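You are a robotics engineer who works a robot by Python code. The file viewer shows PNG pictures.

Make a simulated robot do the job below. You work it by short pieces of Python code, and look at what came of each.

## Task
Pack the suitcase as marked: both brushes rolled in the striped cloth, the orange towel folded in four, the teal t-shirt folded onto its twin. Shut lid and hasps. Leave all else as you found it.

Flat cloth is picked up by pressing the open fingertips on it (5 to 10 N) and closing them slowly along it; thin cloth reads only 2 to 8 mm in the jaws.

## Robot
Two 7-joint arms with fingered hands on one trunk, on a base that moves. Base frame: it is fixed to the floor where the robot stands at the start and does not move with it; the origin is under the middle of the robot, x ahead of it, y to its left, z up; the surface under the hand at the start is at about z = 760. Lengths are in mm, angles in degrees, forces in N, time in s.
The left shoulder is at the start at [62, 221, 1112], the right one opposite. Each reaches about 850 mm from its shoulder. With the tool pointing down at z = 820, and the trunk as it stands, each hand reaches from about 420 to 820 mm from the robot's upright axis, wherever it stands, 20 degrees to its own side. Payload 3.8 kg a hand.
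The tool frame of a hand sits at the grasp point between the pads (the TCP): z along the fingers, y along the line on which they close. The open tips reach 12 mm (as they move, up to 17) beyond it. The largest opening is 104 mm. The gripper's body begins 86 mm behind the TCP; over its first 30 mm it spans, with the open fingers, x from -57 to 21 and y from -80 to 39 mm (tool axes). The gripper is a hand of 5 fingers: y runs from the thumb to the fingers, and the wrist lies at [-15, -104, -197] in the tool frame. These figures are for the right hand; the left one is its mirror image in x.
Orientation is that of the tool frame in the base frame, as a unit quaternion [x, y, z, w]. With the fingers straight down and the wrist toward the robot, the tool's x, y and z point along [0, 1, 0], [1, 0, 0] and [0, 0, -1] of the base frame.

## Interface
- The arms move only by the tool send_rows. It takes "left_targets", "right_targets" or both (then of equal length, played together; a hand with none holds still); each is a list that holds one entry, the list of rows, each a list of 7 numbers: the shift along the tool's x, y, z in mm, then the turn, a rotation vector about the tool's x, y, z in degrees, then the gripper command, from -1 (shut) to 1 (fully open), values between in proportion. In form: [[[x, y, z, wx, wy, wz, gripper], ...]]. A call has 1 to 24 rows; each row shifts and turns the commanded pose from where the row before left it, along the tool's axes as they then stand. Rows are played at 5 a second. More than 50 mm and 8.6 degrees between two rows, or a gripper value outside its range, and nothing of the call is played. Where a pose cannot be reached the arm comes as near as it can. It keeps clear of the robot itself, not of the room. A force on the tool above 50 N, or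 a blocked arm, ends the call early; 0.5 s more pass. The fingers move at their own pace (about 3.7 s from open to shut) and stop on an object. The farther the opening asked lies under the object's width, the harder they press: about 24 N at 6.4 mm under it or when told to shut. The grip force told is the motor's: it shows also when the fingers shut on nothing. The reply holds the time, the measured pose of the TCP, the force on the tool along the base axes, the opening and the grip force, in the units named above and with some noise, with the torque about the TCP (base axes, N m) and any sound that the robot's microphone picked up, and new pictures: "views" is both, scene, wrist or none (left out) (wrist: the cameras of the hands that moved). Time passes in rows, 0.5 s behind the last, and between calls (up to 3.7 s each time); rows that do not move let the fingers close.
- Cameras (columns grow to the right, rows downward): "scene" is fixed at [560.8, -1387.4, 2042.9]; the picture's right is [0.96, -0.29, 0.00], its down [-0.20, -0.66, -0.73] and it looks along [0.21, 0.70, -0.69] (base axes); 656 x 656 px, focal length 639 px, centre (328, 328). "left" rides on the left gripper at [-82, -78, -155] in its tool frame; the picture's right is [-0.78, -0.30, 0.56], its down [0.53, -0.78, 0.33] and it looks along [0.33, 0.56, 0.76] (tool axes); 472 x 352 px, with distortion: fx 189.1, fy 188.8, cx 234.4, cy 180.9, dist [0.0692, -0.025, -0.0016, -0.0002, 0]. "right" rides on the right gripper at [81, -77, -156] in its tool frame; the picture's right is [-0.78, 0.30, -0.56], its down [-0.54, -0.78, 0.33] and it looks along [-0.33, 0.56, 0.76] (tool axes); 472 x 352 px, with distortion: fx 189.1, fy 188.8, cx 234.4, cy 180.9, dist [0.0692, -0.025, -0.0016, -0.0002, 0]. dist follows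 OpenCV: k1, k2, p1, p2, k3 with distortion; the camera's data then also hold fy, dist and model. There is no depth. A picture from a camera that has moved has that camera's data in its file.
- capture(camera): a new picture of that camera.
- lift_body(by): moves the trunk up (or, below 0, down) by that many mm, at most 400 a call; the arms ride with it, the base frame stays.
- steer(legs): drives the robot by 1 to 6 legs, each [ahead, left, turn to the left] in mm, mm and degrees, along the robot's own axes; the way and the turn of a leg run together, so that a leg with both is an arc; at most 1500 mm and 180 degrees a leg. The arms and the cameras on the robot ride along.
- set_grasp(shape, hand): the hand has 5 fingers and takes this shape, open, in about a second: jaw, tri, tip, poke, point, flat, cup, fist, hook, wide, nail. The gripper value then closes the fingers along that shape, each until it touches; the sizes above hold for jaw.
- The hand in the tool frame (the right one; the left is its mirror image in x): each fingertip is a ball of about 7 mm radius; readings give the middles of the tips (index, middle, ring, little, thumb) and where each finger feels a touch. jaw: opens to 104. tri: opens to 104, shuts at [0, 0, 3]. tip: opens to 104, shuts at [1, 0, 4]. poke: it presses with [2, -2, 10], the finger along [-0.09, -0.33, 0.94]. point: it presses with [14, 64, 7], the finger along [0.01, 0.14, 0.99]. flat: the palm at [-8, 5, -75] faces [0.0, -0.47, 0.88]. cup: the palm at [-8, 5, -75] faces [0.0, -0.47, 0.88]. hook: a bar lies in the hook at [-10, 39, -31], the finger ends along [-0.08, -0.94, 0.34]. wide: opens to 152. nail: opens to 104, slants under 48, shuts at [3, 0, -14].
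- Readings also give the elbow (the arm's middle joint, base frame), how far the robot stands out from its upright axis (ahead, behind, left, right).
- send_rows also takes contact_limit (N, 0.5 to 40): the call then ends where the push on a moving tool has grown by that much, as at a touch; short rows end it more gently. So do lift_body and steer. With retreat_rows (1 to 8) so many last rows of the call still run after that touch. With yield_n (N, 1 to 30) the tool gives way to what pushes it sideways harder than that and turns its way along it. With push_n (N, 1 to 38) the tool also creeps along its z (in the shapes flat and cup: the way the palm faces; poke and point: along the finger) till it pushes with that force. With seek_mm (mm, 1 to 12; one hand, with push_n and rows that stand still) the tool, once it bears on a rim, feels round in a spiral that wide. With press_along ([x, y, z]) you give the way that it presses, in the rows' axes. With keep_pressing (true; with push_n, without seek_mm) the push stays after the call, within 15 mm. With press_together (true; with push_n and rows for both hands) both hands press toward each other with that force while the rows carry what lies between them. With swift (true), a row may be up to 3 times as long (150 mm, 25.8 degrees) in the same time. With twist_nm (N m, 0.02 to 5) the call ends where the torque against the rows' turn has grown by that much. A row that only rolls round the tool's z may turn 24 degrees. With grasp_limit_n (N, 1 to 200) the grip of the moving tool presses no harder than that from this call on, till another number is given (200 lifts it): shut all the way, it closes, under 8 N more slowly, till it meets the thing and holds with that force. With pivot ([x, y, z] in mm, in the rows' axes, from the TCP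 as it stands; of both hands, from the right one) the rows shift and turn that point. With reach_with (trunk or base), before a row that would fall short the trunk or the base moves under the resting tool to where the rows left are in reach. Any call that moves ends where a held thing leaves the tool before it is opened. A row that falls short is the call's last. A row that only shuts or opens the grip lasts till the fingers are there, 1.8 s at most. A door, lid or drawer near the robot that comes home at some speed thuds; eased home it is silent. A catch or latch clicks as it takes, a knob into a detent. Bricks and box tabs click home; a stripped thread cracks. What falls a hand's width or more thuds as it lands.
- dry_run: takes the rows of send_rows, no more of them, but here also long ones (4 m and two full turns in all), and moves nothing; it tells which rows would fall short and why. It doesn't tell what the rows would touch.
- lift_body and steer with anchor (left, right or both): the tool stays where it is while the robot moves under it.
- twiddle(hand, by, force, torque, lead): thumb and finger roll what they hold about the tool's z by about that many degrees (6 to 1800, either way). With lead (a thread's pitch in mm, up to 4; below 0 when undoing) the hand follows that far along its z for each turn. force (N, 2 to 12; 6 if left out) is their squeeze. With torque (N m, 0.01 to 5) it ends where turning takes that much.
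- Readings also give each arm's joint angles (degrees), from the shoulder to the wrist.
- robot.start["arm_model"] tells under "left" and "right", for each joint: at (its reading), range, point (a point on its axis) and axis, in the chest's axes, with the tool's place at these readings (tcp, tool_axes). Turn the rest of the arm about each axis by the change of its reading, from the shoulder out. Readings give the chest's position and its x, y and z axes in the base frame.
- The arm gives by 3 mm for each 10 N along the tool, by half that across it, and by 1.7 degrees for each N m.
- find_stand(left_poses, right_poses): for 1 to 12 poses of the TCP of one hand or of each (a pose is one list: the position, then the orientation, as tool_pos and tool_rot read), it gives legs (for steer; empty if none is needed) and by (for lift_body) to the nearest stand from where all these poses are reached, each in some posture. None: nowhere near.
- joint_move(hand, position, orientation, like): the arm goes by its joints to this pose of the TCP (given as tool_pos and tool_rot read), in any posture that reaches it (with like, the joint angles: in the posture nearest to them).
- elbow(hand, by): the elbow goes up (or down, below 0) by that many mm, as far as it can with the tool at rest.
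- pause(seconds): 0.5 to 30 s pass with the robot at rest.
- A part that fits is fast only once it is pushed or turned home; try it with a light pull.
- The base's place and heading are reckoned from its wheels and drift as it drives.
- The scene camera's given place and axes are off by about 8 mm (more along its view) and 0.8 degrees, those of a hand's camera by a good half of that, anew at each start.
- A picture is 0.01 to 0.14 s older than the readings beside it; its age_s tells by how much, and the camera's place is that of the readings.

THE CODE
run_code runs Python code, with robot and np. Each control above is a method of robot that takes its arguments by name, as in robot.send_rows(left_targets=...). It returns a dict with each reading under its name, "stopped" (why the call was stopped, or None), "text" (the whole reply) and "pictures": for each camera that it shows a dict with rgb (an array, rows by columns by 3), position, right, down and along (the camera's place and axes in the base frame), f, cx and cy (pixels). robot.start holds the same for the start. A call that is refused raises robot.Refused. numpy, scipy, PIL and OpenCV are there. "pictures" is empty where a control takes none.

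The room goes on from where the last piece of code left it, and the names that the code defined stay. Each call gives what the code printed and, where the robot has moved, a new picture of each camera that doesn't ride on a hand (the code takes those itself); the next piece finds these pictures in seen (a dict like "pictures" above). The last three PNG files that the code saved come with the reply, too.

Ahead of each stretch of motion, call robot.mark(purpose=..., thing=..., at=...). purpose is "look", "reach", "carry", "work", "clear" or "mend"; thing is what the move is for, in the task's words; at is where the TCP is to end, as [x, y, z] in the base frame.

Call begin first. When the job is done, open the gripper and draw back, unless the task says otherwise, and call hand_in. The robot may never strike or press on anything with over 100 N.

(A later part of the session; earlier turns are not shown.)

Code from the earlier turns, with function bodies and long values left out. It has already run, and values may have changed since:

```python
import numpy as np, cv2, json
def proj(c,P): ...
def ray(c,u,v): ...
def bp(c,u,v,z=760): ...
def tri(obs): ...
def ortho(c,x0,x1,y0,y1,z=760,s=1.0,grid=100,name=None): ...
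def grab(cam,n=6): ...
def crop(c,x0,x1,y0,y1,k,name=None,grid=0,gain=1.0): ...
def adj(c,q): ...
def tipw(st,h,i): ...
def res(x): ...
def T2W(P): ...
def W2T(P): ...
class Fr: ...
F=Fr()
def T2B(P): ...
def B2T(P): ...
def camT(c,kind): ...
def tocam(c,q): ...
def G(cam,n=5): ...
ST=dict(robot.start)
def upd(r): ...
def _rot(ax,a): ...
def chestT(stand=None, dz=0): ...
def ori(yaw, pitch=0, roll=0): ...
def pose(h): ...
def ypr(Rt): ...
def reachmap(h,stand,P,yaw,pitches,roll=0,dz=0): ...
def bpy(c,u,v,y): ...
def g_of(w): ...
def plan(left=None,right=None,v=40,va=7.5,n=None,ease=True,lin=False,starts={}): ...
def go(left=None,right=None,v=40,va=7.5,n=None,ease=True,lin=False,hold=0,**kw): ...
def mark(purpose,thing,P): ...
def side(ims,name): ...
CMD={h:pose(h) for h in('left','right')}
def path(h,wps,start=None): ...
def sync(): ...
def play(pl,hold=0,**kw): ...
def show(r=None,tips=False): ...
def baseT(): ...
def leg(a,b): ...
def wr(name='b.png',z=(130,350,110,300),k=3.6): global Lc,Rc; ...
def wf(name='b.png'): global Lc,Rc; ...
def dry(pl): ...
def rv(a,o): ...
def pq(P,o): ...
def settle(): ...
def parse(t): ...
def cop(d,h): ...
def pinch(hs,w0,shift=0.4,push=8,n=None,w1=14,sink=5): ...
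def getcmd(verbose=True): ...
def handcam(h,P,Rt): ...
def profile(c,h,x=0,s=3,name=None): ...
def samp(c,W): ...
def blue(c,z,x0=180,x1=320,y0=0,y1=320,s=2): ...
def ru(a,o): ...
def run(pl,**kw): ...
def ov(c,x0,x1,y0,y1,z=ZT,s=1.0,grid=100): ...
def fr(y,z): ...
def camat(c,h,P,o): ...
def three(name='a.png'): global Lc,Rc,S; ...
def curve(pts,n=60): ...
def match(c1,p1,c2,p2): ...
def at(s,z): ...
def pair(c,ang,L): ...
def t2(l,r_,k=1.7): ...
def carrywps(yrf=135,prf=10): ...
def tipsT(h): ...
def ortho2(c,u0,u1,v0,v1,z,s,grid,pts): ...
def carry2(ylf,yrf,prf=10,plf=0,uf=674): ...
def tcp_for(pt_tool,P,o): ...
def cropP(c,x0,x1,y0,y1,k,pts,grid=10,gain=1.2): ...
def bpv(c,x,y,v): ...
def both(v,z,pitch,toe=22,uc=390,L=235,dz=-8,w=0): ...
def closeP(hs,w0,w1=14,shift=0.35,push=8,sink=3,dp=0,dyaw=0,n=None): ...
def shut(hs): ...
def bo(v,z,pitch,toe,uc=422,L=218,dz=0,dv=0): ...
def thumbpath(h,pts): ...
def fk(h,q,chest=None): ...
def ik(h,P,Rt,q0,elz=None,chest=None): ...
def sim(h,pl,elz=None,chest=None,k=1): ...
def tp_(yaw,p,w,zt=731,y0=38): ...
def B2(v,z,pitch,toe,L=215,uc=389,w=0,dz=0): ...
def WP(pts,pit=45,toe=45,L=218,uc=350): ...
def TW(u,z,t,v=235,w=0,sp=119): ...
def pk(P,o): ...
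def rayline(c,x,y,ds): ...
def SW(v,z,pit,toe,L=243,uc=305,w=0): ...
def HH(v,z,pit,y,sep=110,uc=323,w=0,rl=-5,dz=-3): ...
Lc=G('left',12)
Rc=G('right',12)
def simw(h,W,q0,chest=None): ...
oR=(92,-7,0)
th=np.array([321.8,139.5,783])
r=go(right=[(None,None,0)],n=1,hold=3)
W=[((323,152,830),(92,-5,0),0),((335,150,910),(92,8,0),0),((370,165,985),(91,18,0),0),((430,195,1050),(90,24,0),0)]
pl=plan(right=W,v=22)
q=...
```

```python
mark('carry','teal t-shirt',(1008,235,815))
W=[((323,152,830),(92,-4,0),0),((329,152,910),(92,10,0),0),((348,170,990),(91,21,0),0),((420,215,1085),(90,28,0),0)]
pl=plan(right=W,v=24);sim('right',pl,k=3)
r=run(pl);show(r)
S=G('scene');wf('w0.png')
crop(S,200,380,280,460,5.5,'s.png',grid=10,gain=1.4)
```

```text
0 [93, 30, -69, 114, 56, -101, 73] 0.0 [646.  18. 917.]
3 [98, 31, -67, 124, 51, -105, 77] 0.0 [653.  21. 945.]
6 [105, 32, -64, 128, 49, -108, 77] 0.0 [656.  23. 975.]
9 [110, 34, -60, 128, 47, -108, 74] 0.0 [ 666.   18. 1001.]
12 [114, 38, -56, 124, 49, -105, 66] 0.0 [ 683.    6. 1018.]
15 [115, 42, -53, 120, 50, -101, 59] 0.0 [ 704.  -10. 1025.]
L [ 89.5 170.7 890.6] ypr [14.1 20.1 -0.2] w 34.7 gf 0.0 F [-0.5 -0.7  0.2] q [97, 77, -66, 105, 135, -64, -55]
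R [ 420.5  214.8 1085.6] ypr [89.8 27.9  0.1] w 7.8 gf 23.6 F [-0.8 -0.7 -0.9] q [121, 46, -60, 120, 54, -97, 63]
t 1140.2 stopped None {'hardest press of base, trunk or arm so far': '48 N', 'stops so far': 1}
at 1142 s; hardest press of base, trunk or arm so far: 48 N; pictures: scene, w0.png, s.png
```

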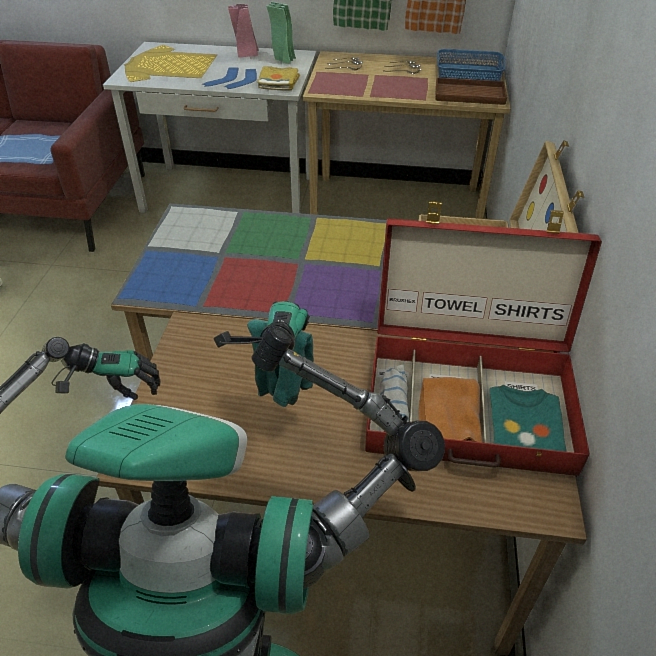

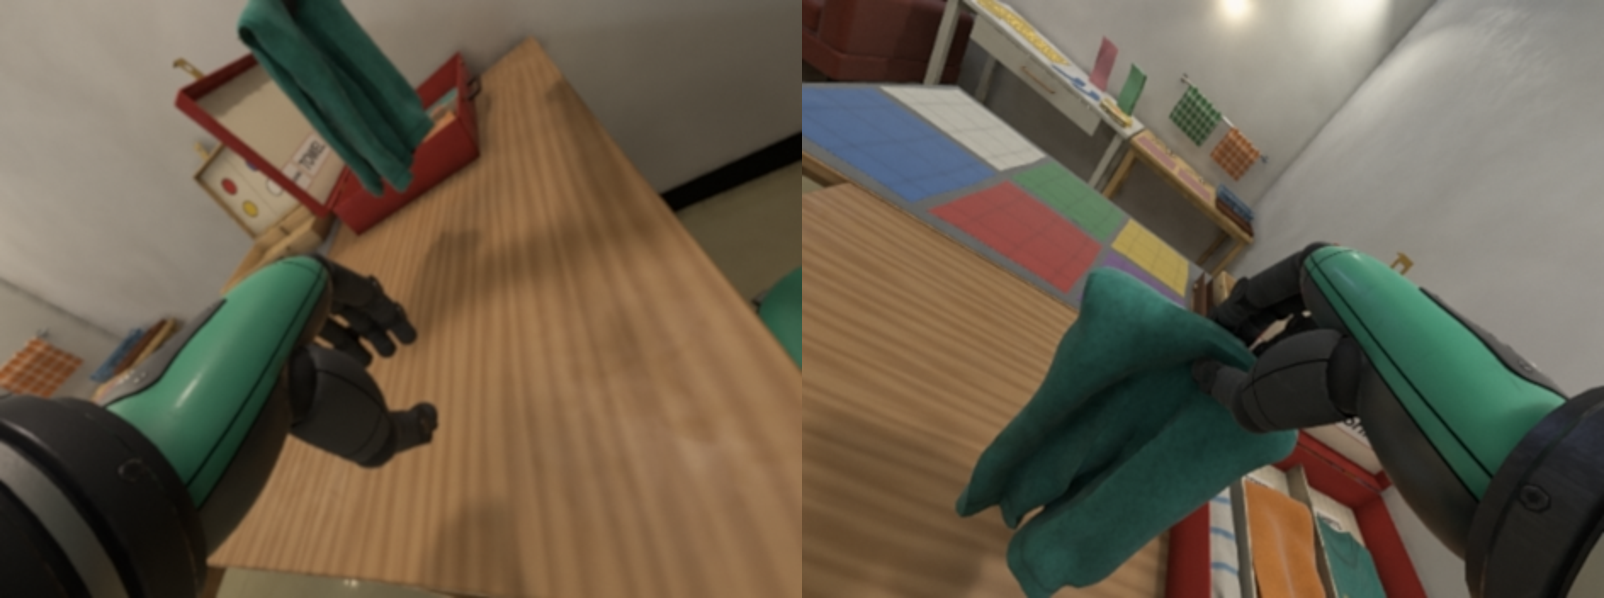

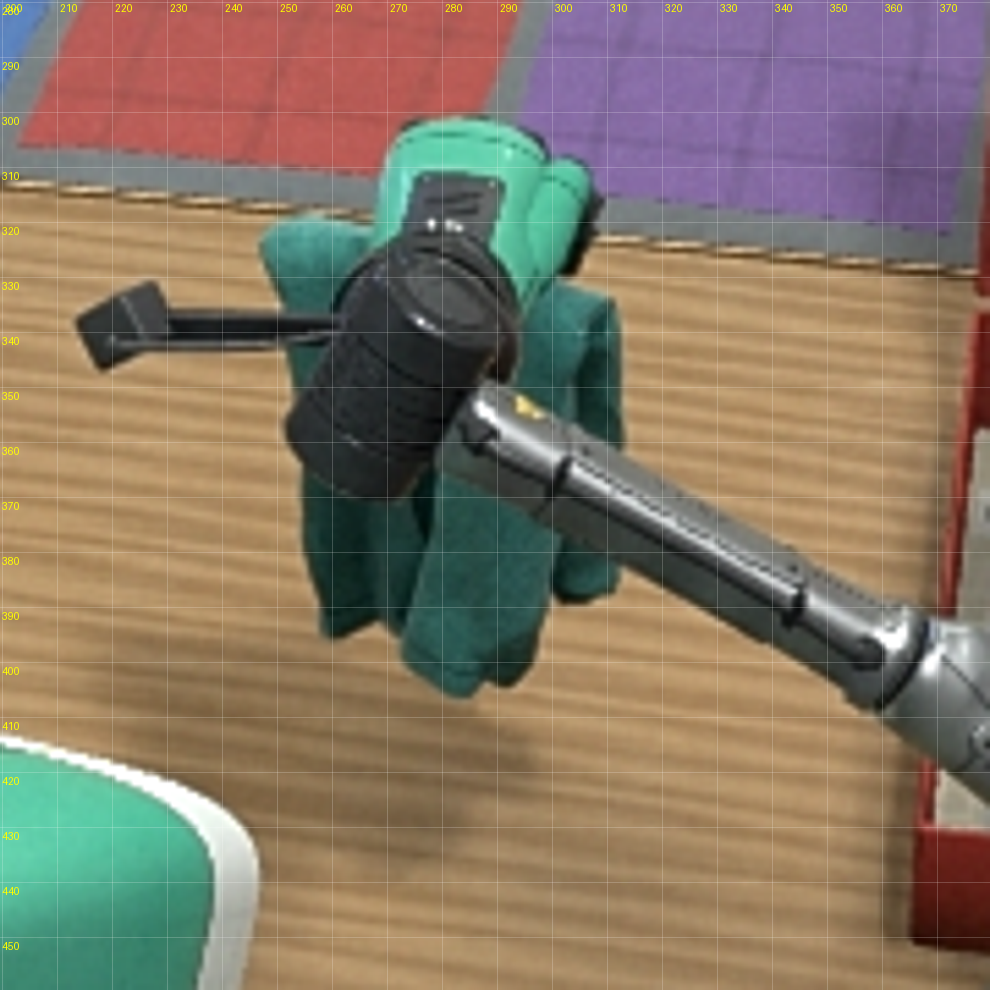

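```python
side([crop(Lc,130,280,0,130,6,gain=1.6,grid=10),crop(Rc,80,300,140,352,4,gain=1.6,grid=20)],'c.png')
print(tri([(Lc,238,112),(S,260+1,395+2),(Rc,93-3,303-2)]))
print(tri([(S,284,406+2),(Rc,135-3,351-2)]))
print(bp(Lc,223,115,880),bp(Lc,223,115,900), bp(S,305,388,900),bp(S,305,388,880))
```

```text
(array([361.3, 201.1, 881.1]), [6.308828453525546, 0.39396768683166067, 5.942939337994094])
(array([424.9, 156.7, 901.7]), [1.5505404251411175, 1.5505404251412258])
[413.  261.7 880. ] [348.8 231.6 900. ] [463.8 226.5 900. ] [460.6 243.9 880. ]
at 1142 s; hardest press of base, trunk or arm so far: 48 N; pictures: c.png
```

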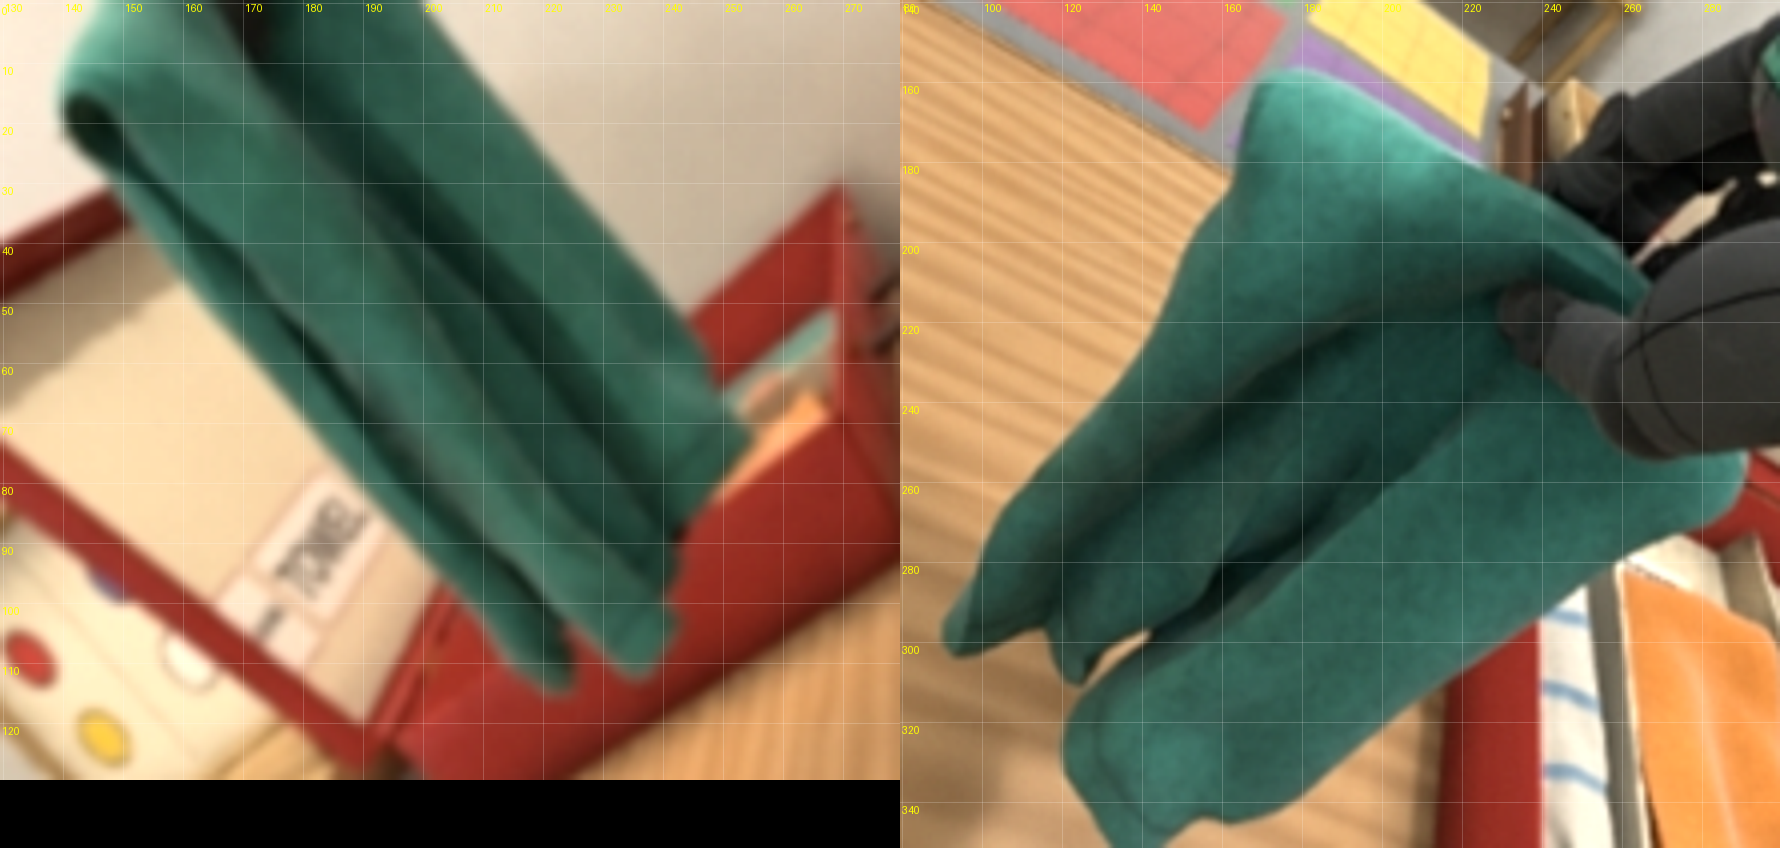

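```python
r=upd(robot.steer(legs=[leg(baseT(),(461,-348,90.3))]));print(baseT(),r['stopped'])
getcmd();show(r)
W=[((750,310,1095),(90,31,0),0),((930,405,1090),(90,35,0),0),((1012,432,1040),(90,36,0),0)]
pl=plan(right=W,v=30);print(dry(pl));sim('right',pl,k=3)
S=G('scene')
# lid pose
for px,py in [(387,220),(600,236)]:
    for v in (500,530,560,590): print(px,v,bpv(S,px,py,v))
```

```text
(np.float64(458.73594976152634), np.float64(-348.3055411288093), np.float64(90.15)) None
left cmd [243.4 172.7 890.3] [13.8 20.  -0.2] tracked [ 89.9 170.3 890.6] meas [243.2 172.8 890.6]
right cmd [ 574.5  215.3 1085. ] [89.5 28.   0.1] tracked [ 420.  215. 1085.] meas [ 574.1  215.2 1084.8]
L [243.2 172.8 890.6] ypr [13.8 20.1 -0.2] w 34.7 gf 0.1 F [-0.6 -0.3  0.2] q [97, 77, -66, 105, 135, -64, -55]
R [ 574.1  215.2 1084.8] ypr [89.5 28.   0. ] w 7.4 gf 24.2 F [-0.8 -0.7 -0.8] q [121, 46, -60, 120, 53, -97, 63]
t 1144.2 stopped None {'hardest press of base, trunk or arm so far': '48 N', 'stops so far': 1}
every row is in reach
0 [121, 48, -59, 120, 54, -95, 61] 0.0 [ 876.  -30. 1042.]
3 [117, 58, -57, 114, 55, -83, 50] 0.0 [ 910.  -65. 1024.]
6 [114, 63, -56, 104, 58, -72, 38] 0.0 [ 927.  -88. 1014.]
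9 [112, 64, -55, 90, 63, -62, 24] 0.0 [ 930.  -92. 1009.]
12 [112, 61, -54, 71, 69, -55, 7] 0.0 [ 921.  -77. 1010.]
15 [112, 55, -51, 50, 78, -50, -14] 0.0 [ 904.  -55. 1013.]
17 [112, 52, -48, 38, 83, -47, -27] 0.0 [ 892.  -41. 1013.]
387 500 [ 620.   500.  1206.7]
387 530 [ 619.4  530.  1186.8]
387 560 [ 618.8  560.  1166.9]
387 590 [ 618.1  590.  1147. ]
600 500 [1101.4  500.  1208.1]
600 530 [1112.2  530.  1188.3]
600 560 [1123.   560.  1168.4]
600 590 [1133.8  590.  1148.6]
at 1146 s; hardest press of base, trunk or arm so far: 48 N; pictures: scene
```

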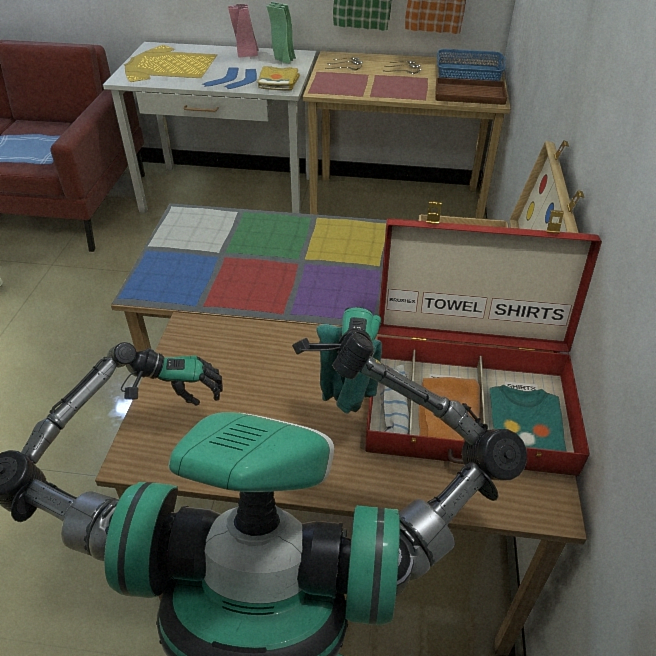

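```python
W=[((750,310,1095),(90,31,0),0),((930,405,1088),(90,35,0),0),((1012,430,1035),(90,36,0),0)]
pl=plan(right=W,v=27);r=run(pl);show(r);print(B2T(ST['right_elbow']))
S=G('scene');wf('w0.png')
crop(S,440,620,270,480,5,'s.png',grid=10,gain=1.4)
```

```text
L [243.5 172.9 890.8] ypr [13.8 20.1 -0.2] w 34.7 gf 0.1 F [-0.5 -0.6  0.2] q [97, 77, -66, 105, 135, -64, -55]
R [1012.5  429.7 1034.3] ypr [90.1 35.7  0.2] w 7.4 gf 23.8 F [-1.1 -0.8 -0.8] q [110, 52, -46, 39, 82, -48, -26]
t 1150.7 stopped None {'hardest press of base, trunk or arm so far': '48 N', 'stops so far': 1}
[ 895.3  -43.2 1006.9]
at 1152 s; hardest press of base, trunk or arm so far: 48 N; pictures: scene, w0.png, s.png
```

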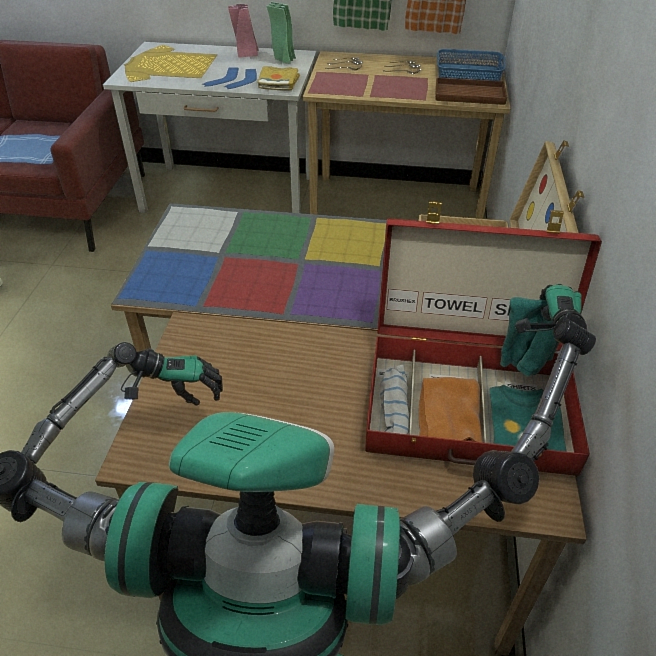

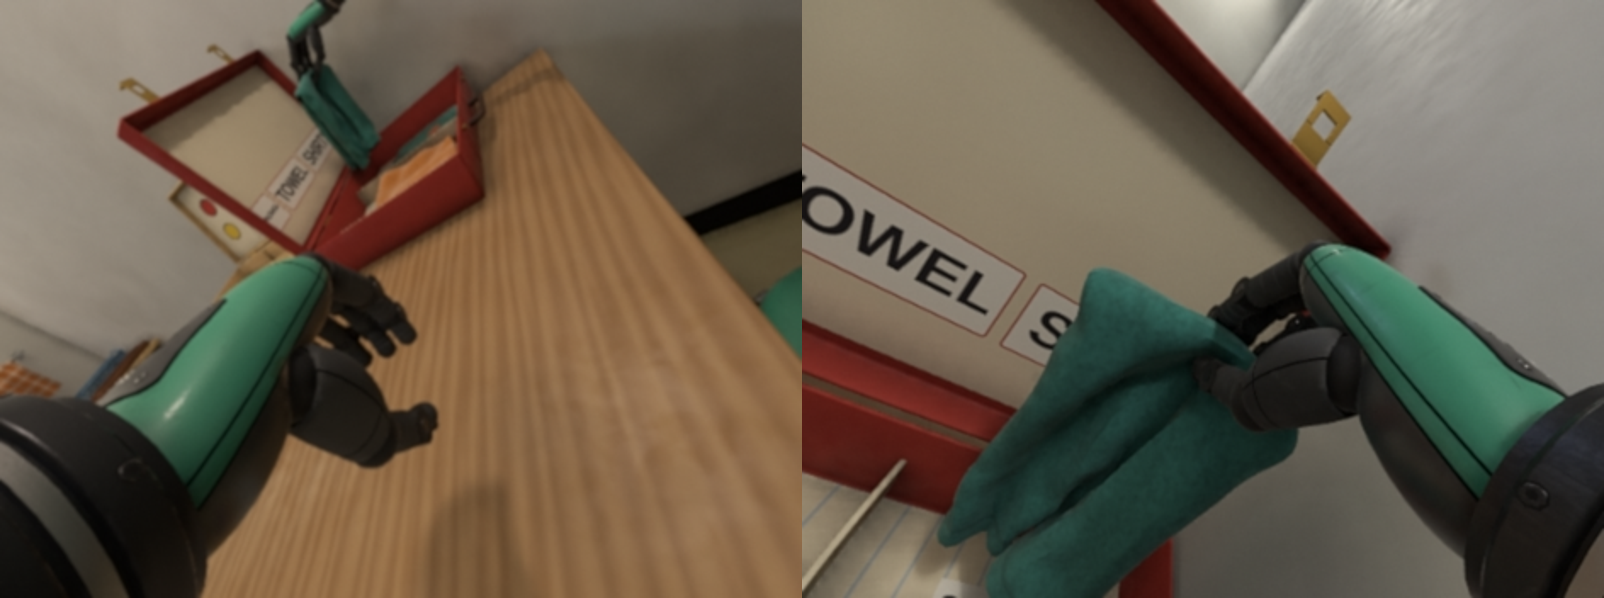

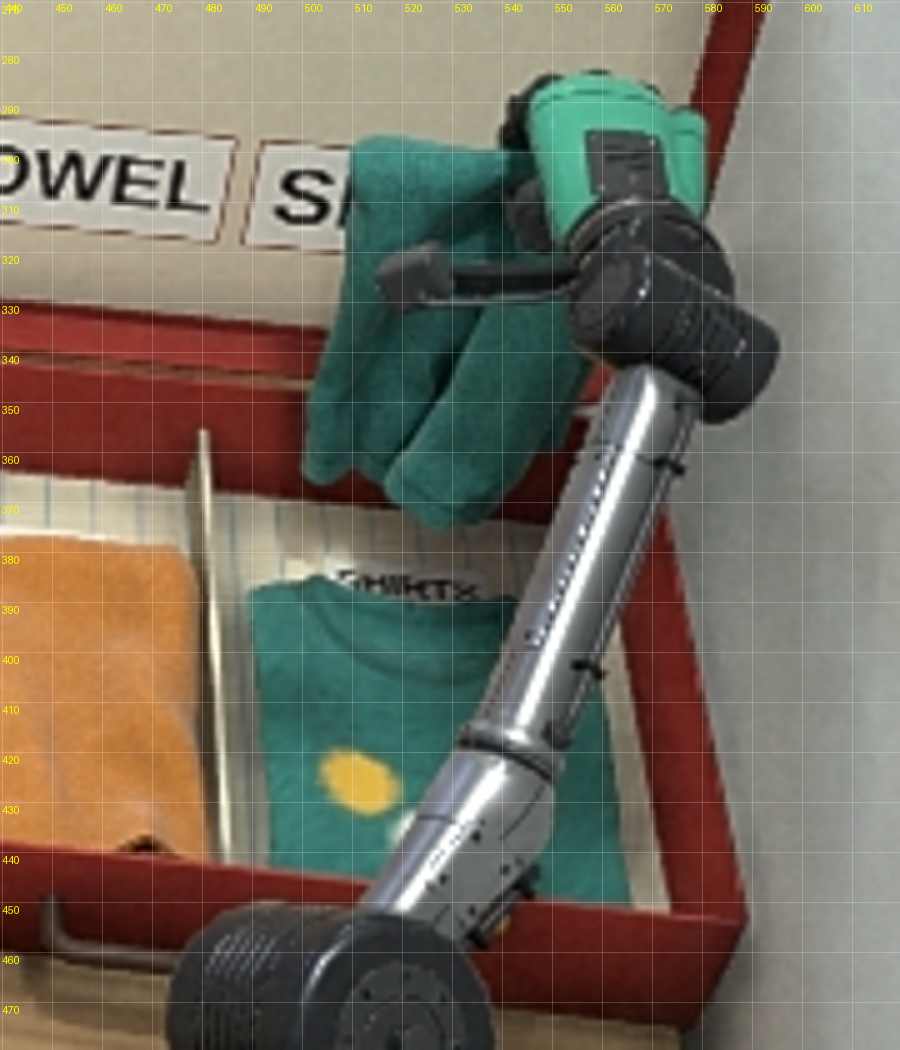

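```python
print(bp(S,502,366,830),bp(S,528,375,845),bpv(S,510,300,440))
W=[((1011,426,995),(90,36,0),0),((1011,388,942),(90,33,0),0),((1011,335,892),(90,29,0),0),((1011,285,853),(90,24,0),0)]
pl=plan(right=W,v=16);print(dry(pl));sim('right',pl,k=3)
r=run(pl);show(r);print(B2T(ST['right_elbow']))
S=G('scene');wf('w0.png')
crop(S,440,620,320,480,6,'s.png',grid=10,gain=1.4)
```

```text
[950.2 432.1 830. ] [1010.1  394.3  845. ] [ 928.6  440.  1048.2]
every row is in reach
0 [108, 53, -46, 41, 82, -47, -25] 0.0 [ 899.  -47. 1000.]
3 [99, 58, -45, 50, 84, -43, -22] 0.0 [915. -67. 974.]
6 [90, 67, -46, 62, 87, -40, -17] 0.0 [ 938. -106.  961.]
9 [83, 75, -47, 71, 90, -36, -13] 0.0 [ 954. -143.  960.]
12 [77, 83, -49, 79, 94, -32, -10] 0.0 [ 965. -179.  971.]
15 [73, 90, -52, 85, 98, -30, -9] 0.0 [ 970. -210.  988.]
16 [73, 91, -53, 86, 99, -29, -9] 0.0 [ 971. -215.  991.]
L [243.6 172.8 890.7] ypr [13.8 20.1 -0.2] w 34.7 gf 0.1 F [-0.6 -0.6  0.2] q [97, 77, -66, 105, 135, -64, -55]
R [1010.3  283.9  851.8] ypr [89.9 24.   0. ] w 7.1 gf 23.6 F [-0.8 -0.6 -0.5] q [72, 92, -52, 87, 99, -29, -9]
t 1156.1 stopped None {'hardest press of base, trunk or arm so far': '48 N', 'stops so far': 1}
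[ 970.6 -216.5  992. ]
at 1156 s; hardest press of base, trunk or arm so far: 48 N; pictures: scene, w0.png, s.png
```

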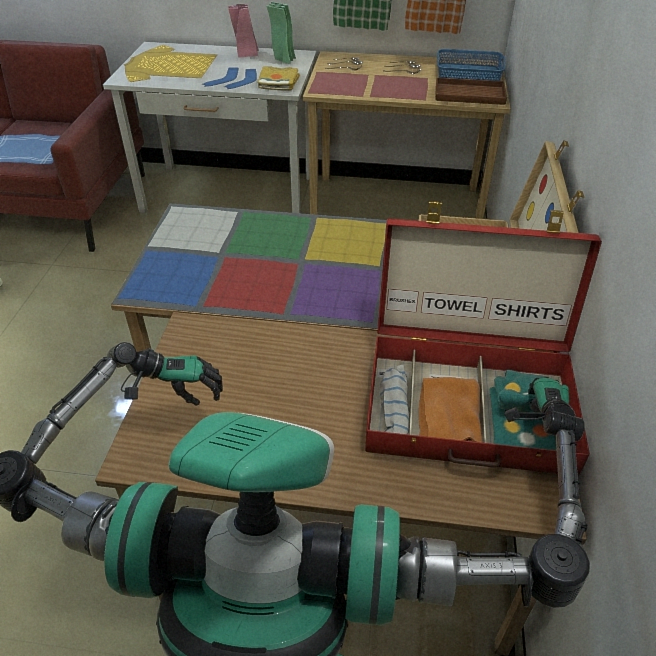

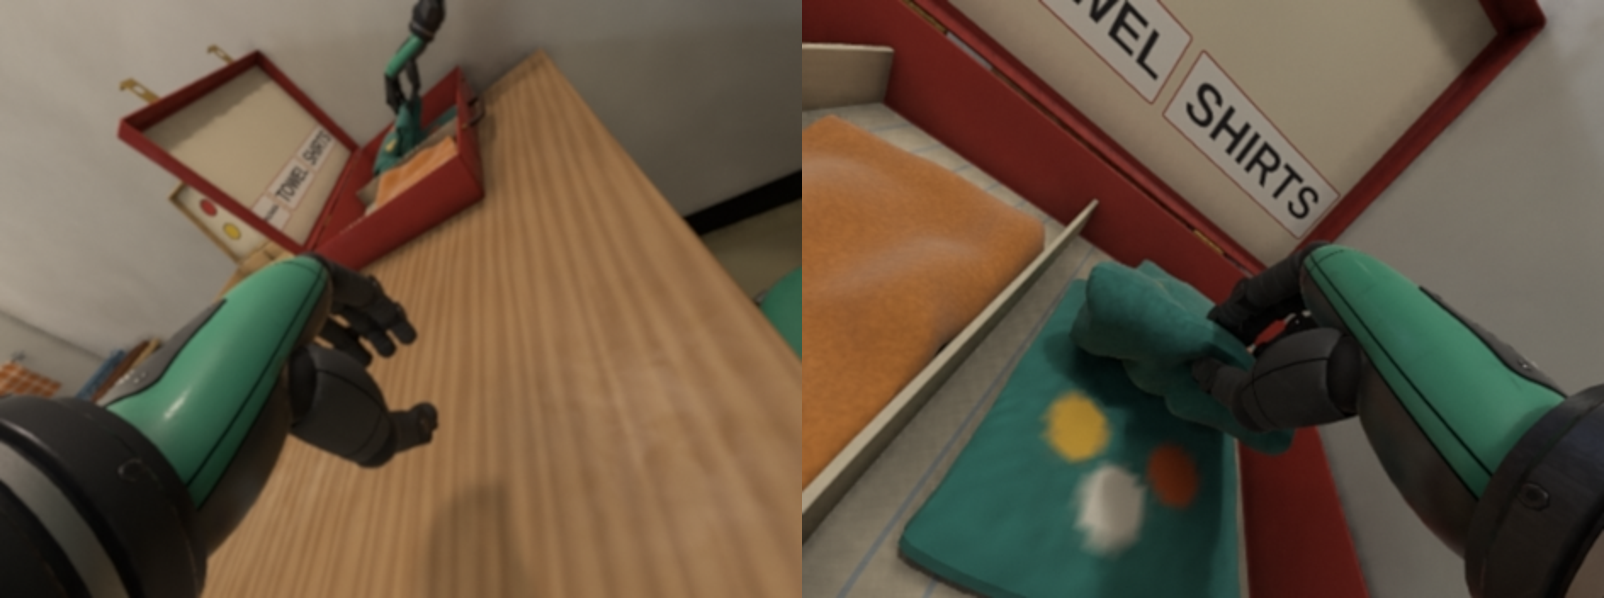

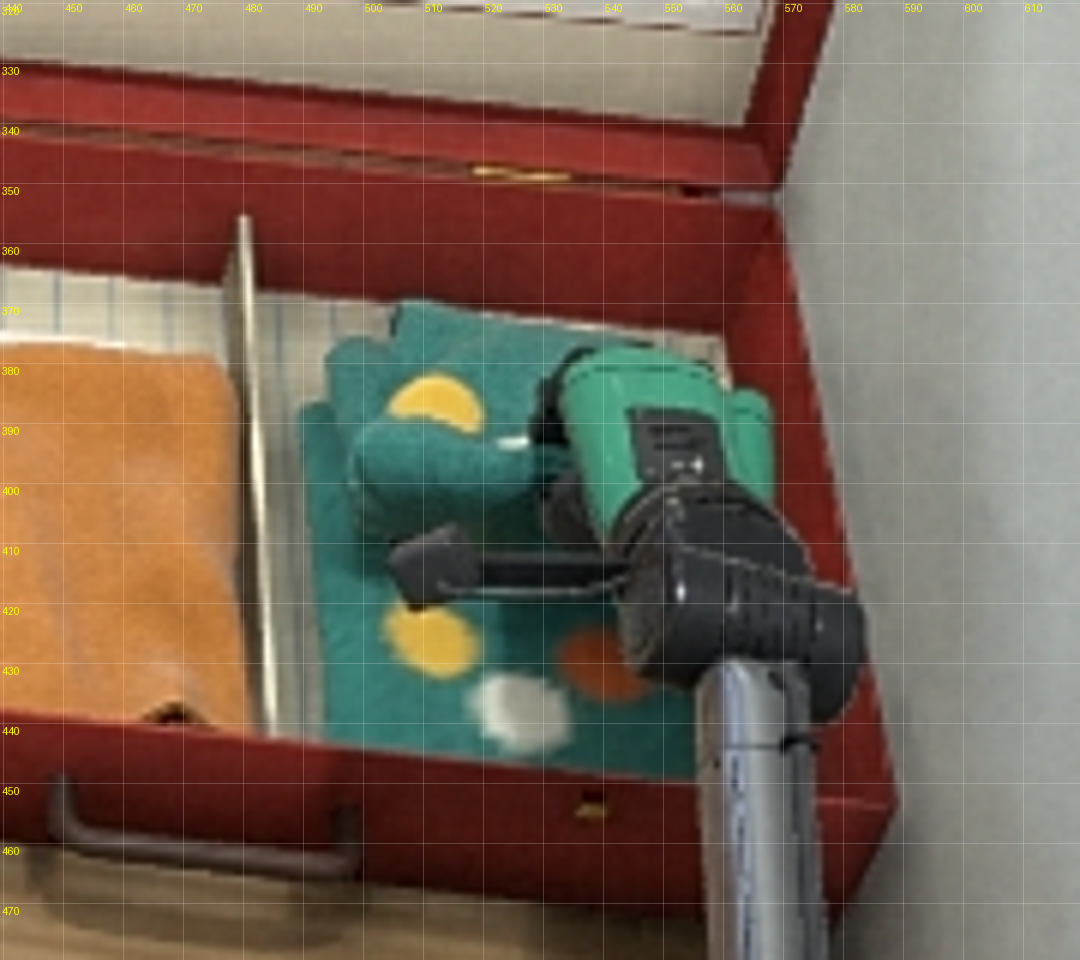

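```python
print('twin FL',bp(Rc,58-3,320-2,785),bp(Rc,58-3,320-2,778),'twin BL',bp(Rc,160-3,165-2,785), tri([(Rc,160-3,165-2),(S,489.5-2.5,387+4.5)]))
print('yellow twin',tri([(Rc,162-3,251-2),(S,511-2.5,426+4.5)]),'white',tri([(Rc,181-3,299-2),(S,526-2.5,438+4.5)]))
print('collar',bp(S,507-2.5,370+4.5,795),'shoulder',bp(S,496-2.5,377+4.5,795),'twin collar',bp(S,502-2.5,384+4.5,783))
ortho(Rc,880,1130,150,490,z=783,s=3,grid=20,name='o.png')
```

```text
twin FL [930.6 193.3 785. ] [930.6 195.1 778. ] twin BL [924.9 370.4 785. ] (array([923.5, 404.3, 757.5]), [0.9188661162071886, 0.918866116207387])
yellow twin (array([968.7, 261. , 780.6]), [4.133319974338598, 4.1333199743383755]) white (array([996.8, 220.1, 793.9]), [2.766198542825417, 2.766198542825718])
collar [963.6 436.  795. ] shoulder [933.2 406.8 795. ] twin collar [950.3 395.2 783. ]
at 1156 s; hardest press of base, trunk or arm so far: 48 N; pictures: o.png
```

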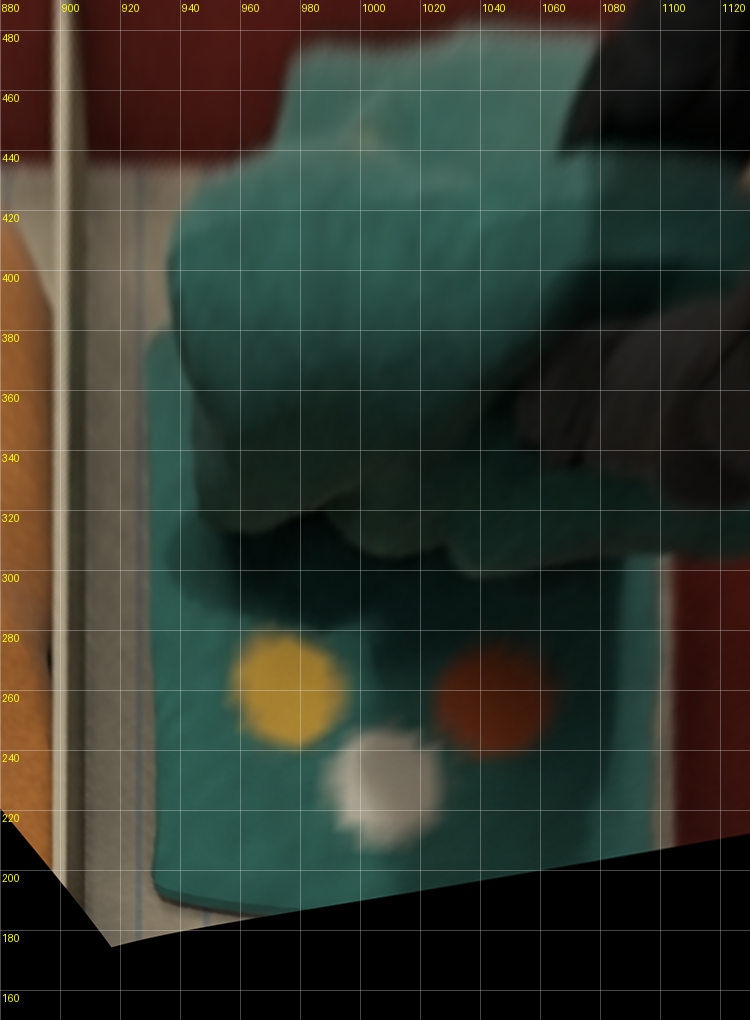

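```python
W=[((1011,252,829),(90,14,0),0),((1011,225,813),(90,1,0),0)]
pl=plan(right=W,n=8);print(dry(pl));sim('right',pl,k=3)
r=run(pl,contact_limit=8);show(r);print(B2T(ST['right_elbow']))
S=G('scene');wf('w0.png')
crop(S,440,620,320,480,6,'s.png',grid=10,gain=1.4)
```

```text
every row is in reach
0 [72, 92, -52, 87, 99, -30, -9] 0.0 [ 971. -217.  993.]
3 [72, 93, -52, 88, 97, -41, -7] 0.0 [ 971. -221.  996.]
6 [73, 90, -50, 85, 93, -53, -6] 0.0 [ 970. -210.  989.]
7 [74, 89, -50, 84, 93, -56, -6] 0.0 [ 970. -207.  987.]
L [243.5 172.9 890.7] ypr [13.8 20.1 -0.2] w 34.7 gf 0.1 F [-0.6 -0.5  0.1] q [97, 77, -66, 105, 135, -64, -55]
R [1010.9  224.9  812.6] ypr [90.   0.9 -0. ] w 6.5 gf 24.0 F [-0.4  0.4  0.4] q [72, 89, -48, 85, 93, -56, -6]
t 1159.5 stopped None {'hardest press of base, trunk or arm so far': '48 N', 'stops so far': 1}
[ 969.6 -207.2  986.9]
at 1160 s; hardest press of base, trunk or arm so far: 48 N; pictures: scene, w0.png, s.png
```

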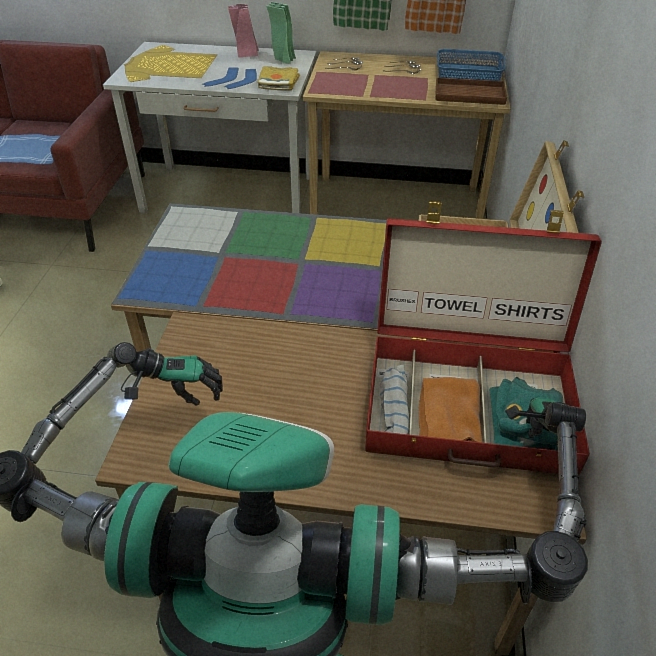

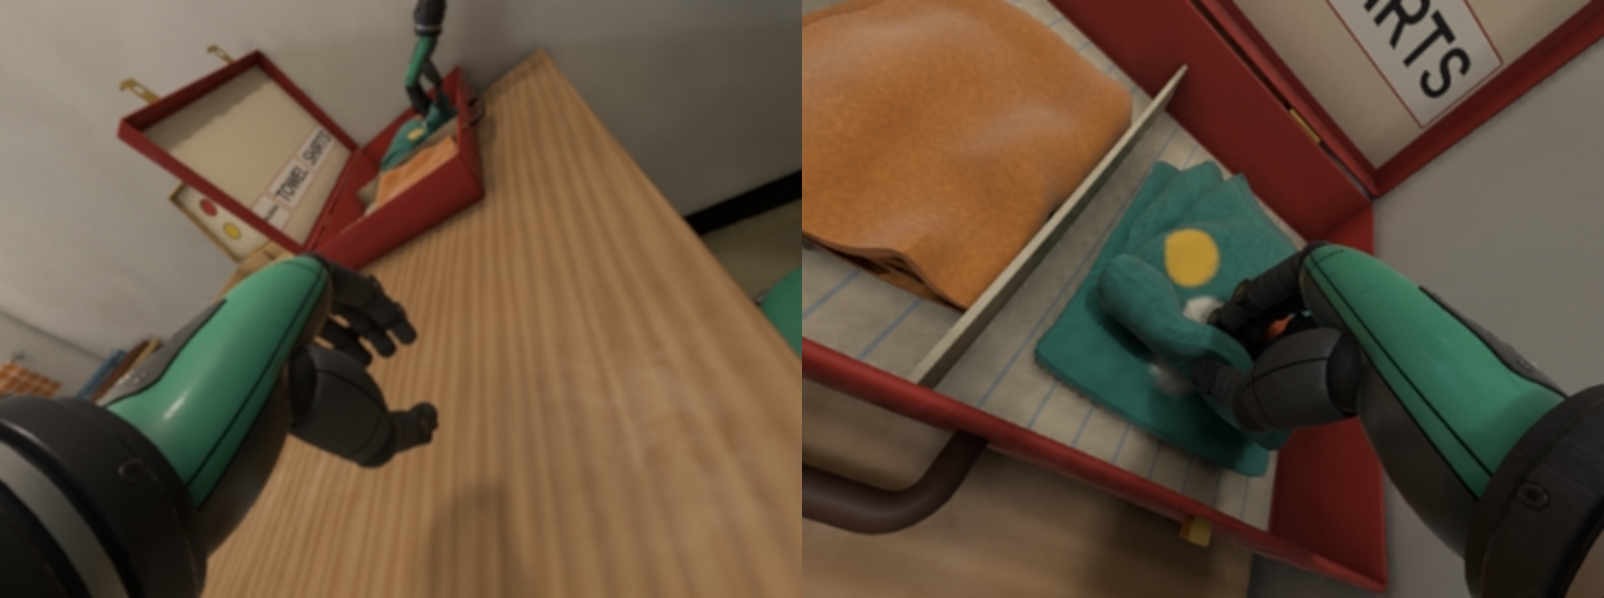

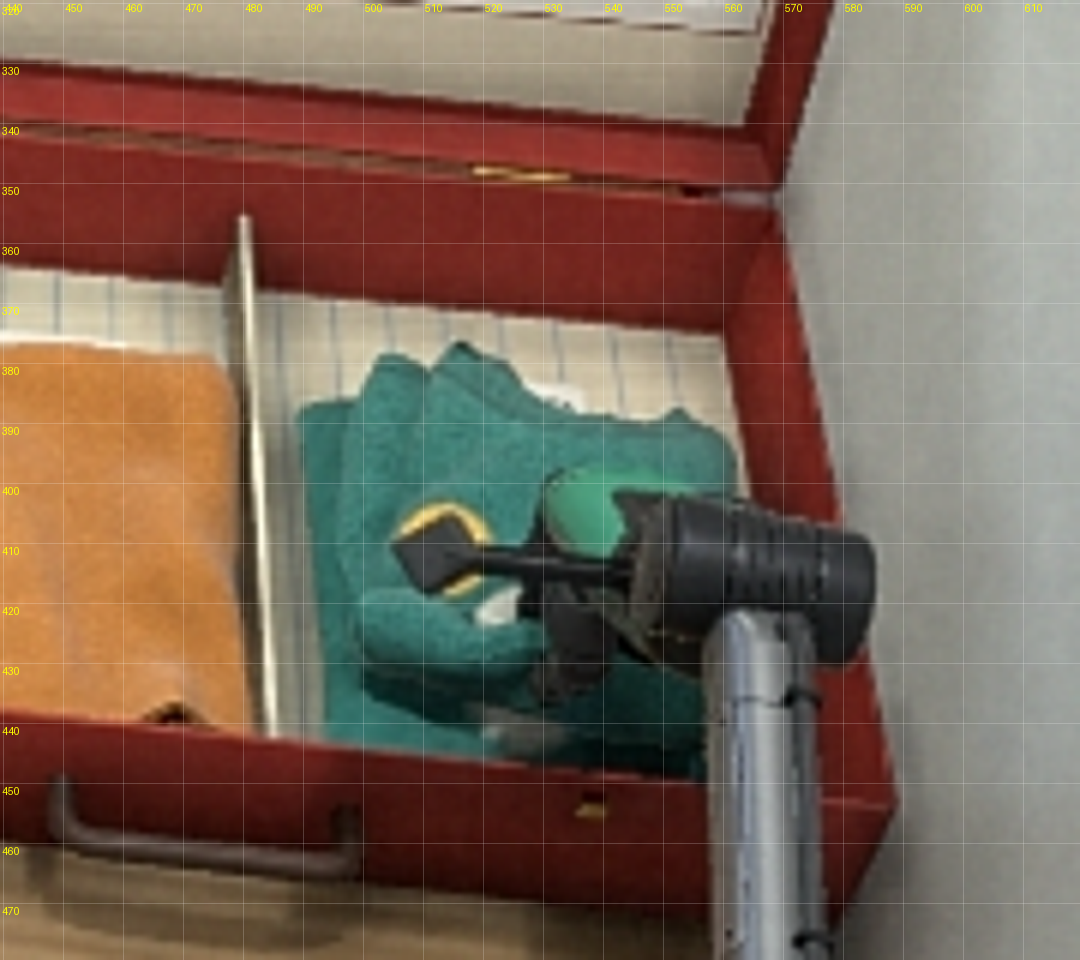

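```python
print(bp(S,520-2.5,446+4.5,846),bp(Rc,130-3,258-2,846))
mark('clear','teal t-shirt',(960,215,930))
W=[((1011,219,814),(90,-6,0),16),((1011,207,820),(90,-16,0),28),((1011,198,830),(90,-20,0),34)]
pl=plan(right=W,n=9,ease=False);print(dry(pl));sim('right',pl,k=4)
r=run(pl,contact_limit=6);show(r)
pl=plan(right=[((1008,197,870),(90,-16,0),36),((975,215,935),(90,-2,0),40)],n=6);sim('right',pl,k=2)
r=run(pl);show(r);print(B2T(ST['right_elbow']))
S=G('scene');wf('w0.png')
crop(S,440,620,320,480,6,'s.png',grid=10,gain=1.4)
```

```text
[964.2 152.5 846. ] [942.2 152.5 846. ]
every row is in reach
0 [73, 87, -48, 83, 91, -60, -6] 0.0 [ 969. -200.  983.]
4 [79, 81, -46, 77, 85, -75, -6] 0.0 [ 962. -169.  969.]
8 [86, 75, -47, 71, 80, -89, -8] 0.0 [ 954. -143.  966.]
L [243.7 172.7 890.8] ypr [13.8 20.1 -0.2] w 34.7 gf 0.1 F [-0.5 -0.6  0.3] q [96, 77, -66, 105, 135, -64, -55]
R [1010.8  197.4  829.4] ypr [ 90.  -19.9   0.2] w 34.4 gf 0.1 F [-0.1 -0.7 -0.6] q [86, 75, -48, 71, 80, -89, -7]
t 1162.1 stopped None {'hardest press of base, trunk or arm so far': '48 N', 'stops so far': 1}
0 [87, 76, -47, 72, 80, -89, -7] 0.0 [ 955. -146.  970.]
2 [89, 79, -45, 77, 82, -89, -5] 0.0 [ 960. -160.  980.]
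4 [89, 82, -42, 83, 84, -84, -1] 0.0 [ 964. -174.  987.]
5 [90, 82, -42, 85, 84, -82, 1] 0.0 [ 964. -176.  988.]
L [243.6 172.9 890.7] ypr [13.8 20.1 -0.2] w 34.7 gf 0.0 F [-0.6 -0.6  0.2] q [96, 77, -66, 105, 135, -64, -55]
R [975.5 214.9 934.7] ypr [90.  -2.1  0. ] w 39.7 gf 0.1 F [-0.8 -0.7 -0.3] q [88, 82, -40, 85, 84, -83, 1]
t 1163.8 stopped None {'hardest press of base, trunk or arm so far': '48 N', 'stops so far': 1}
[ 963.8 -174.6  987. ]
at 1164 s; hardest press of base, trunk or arm so far: 48 N; pictures: scene, w0.png, s.png
```

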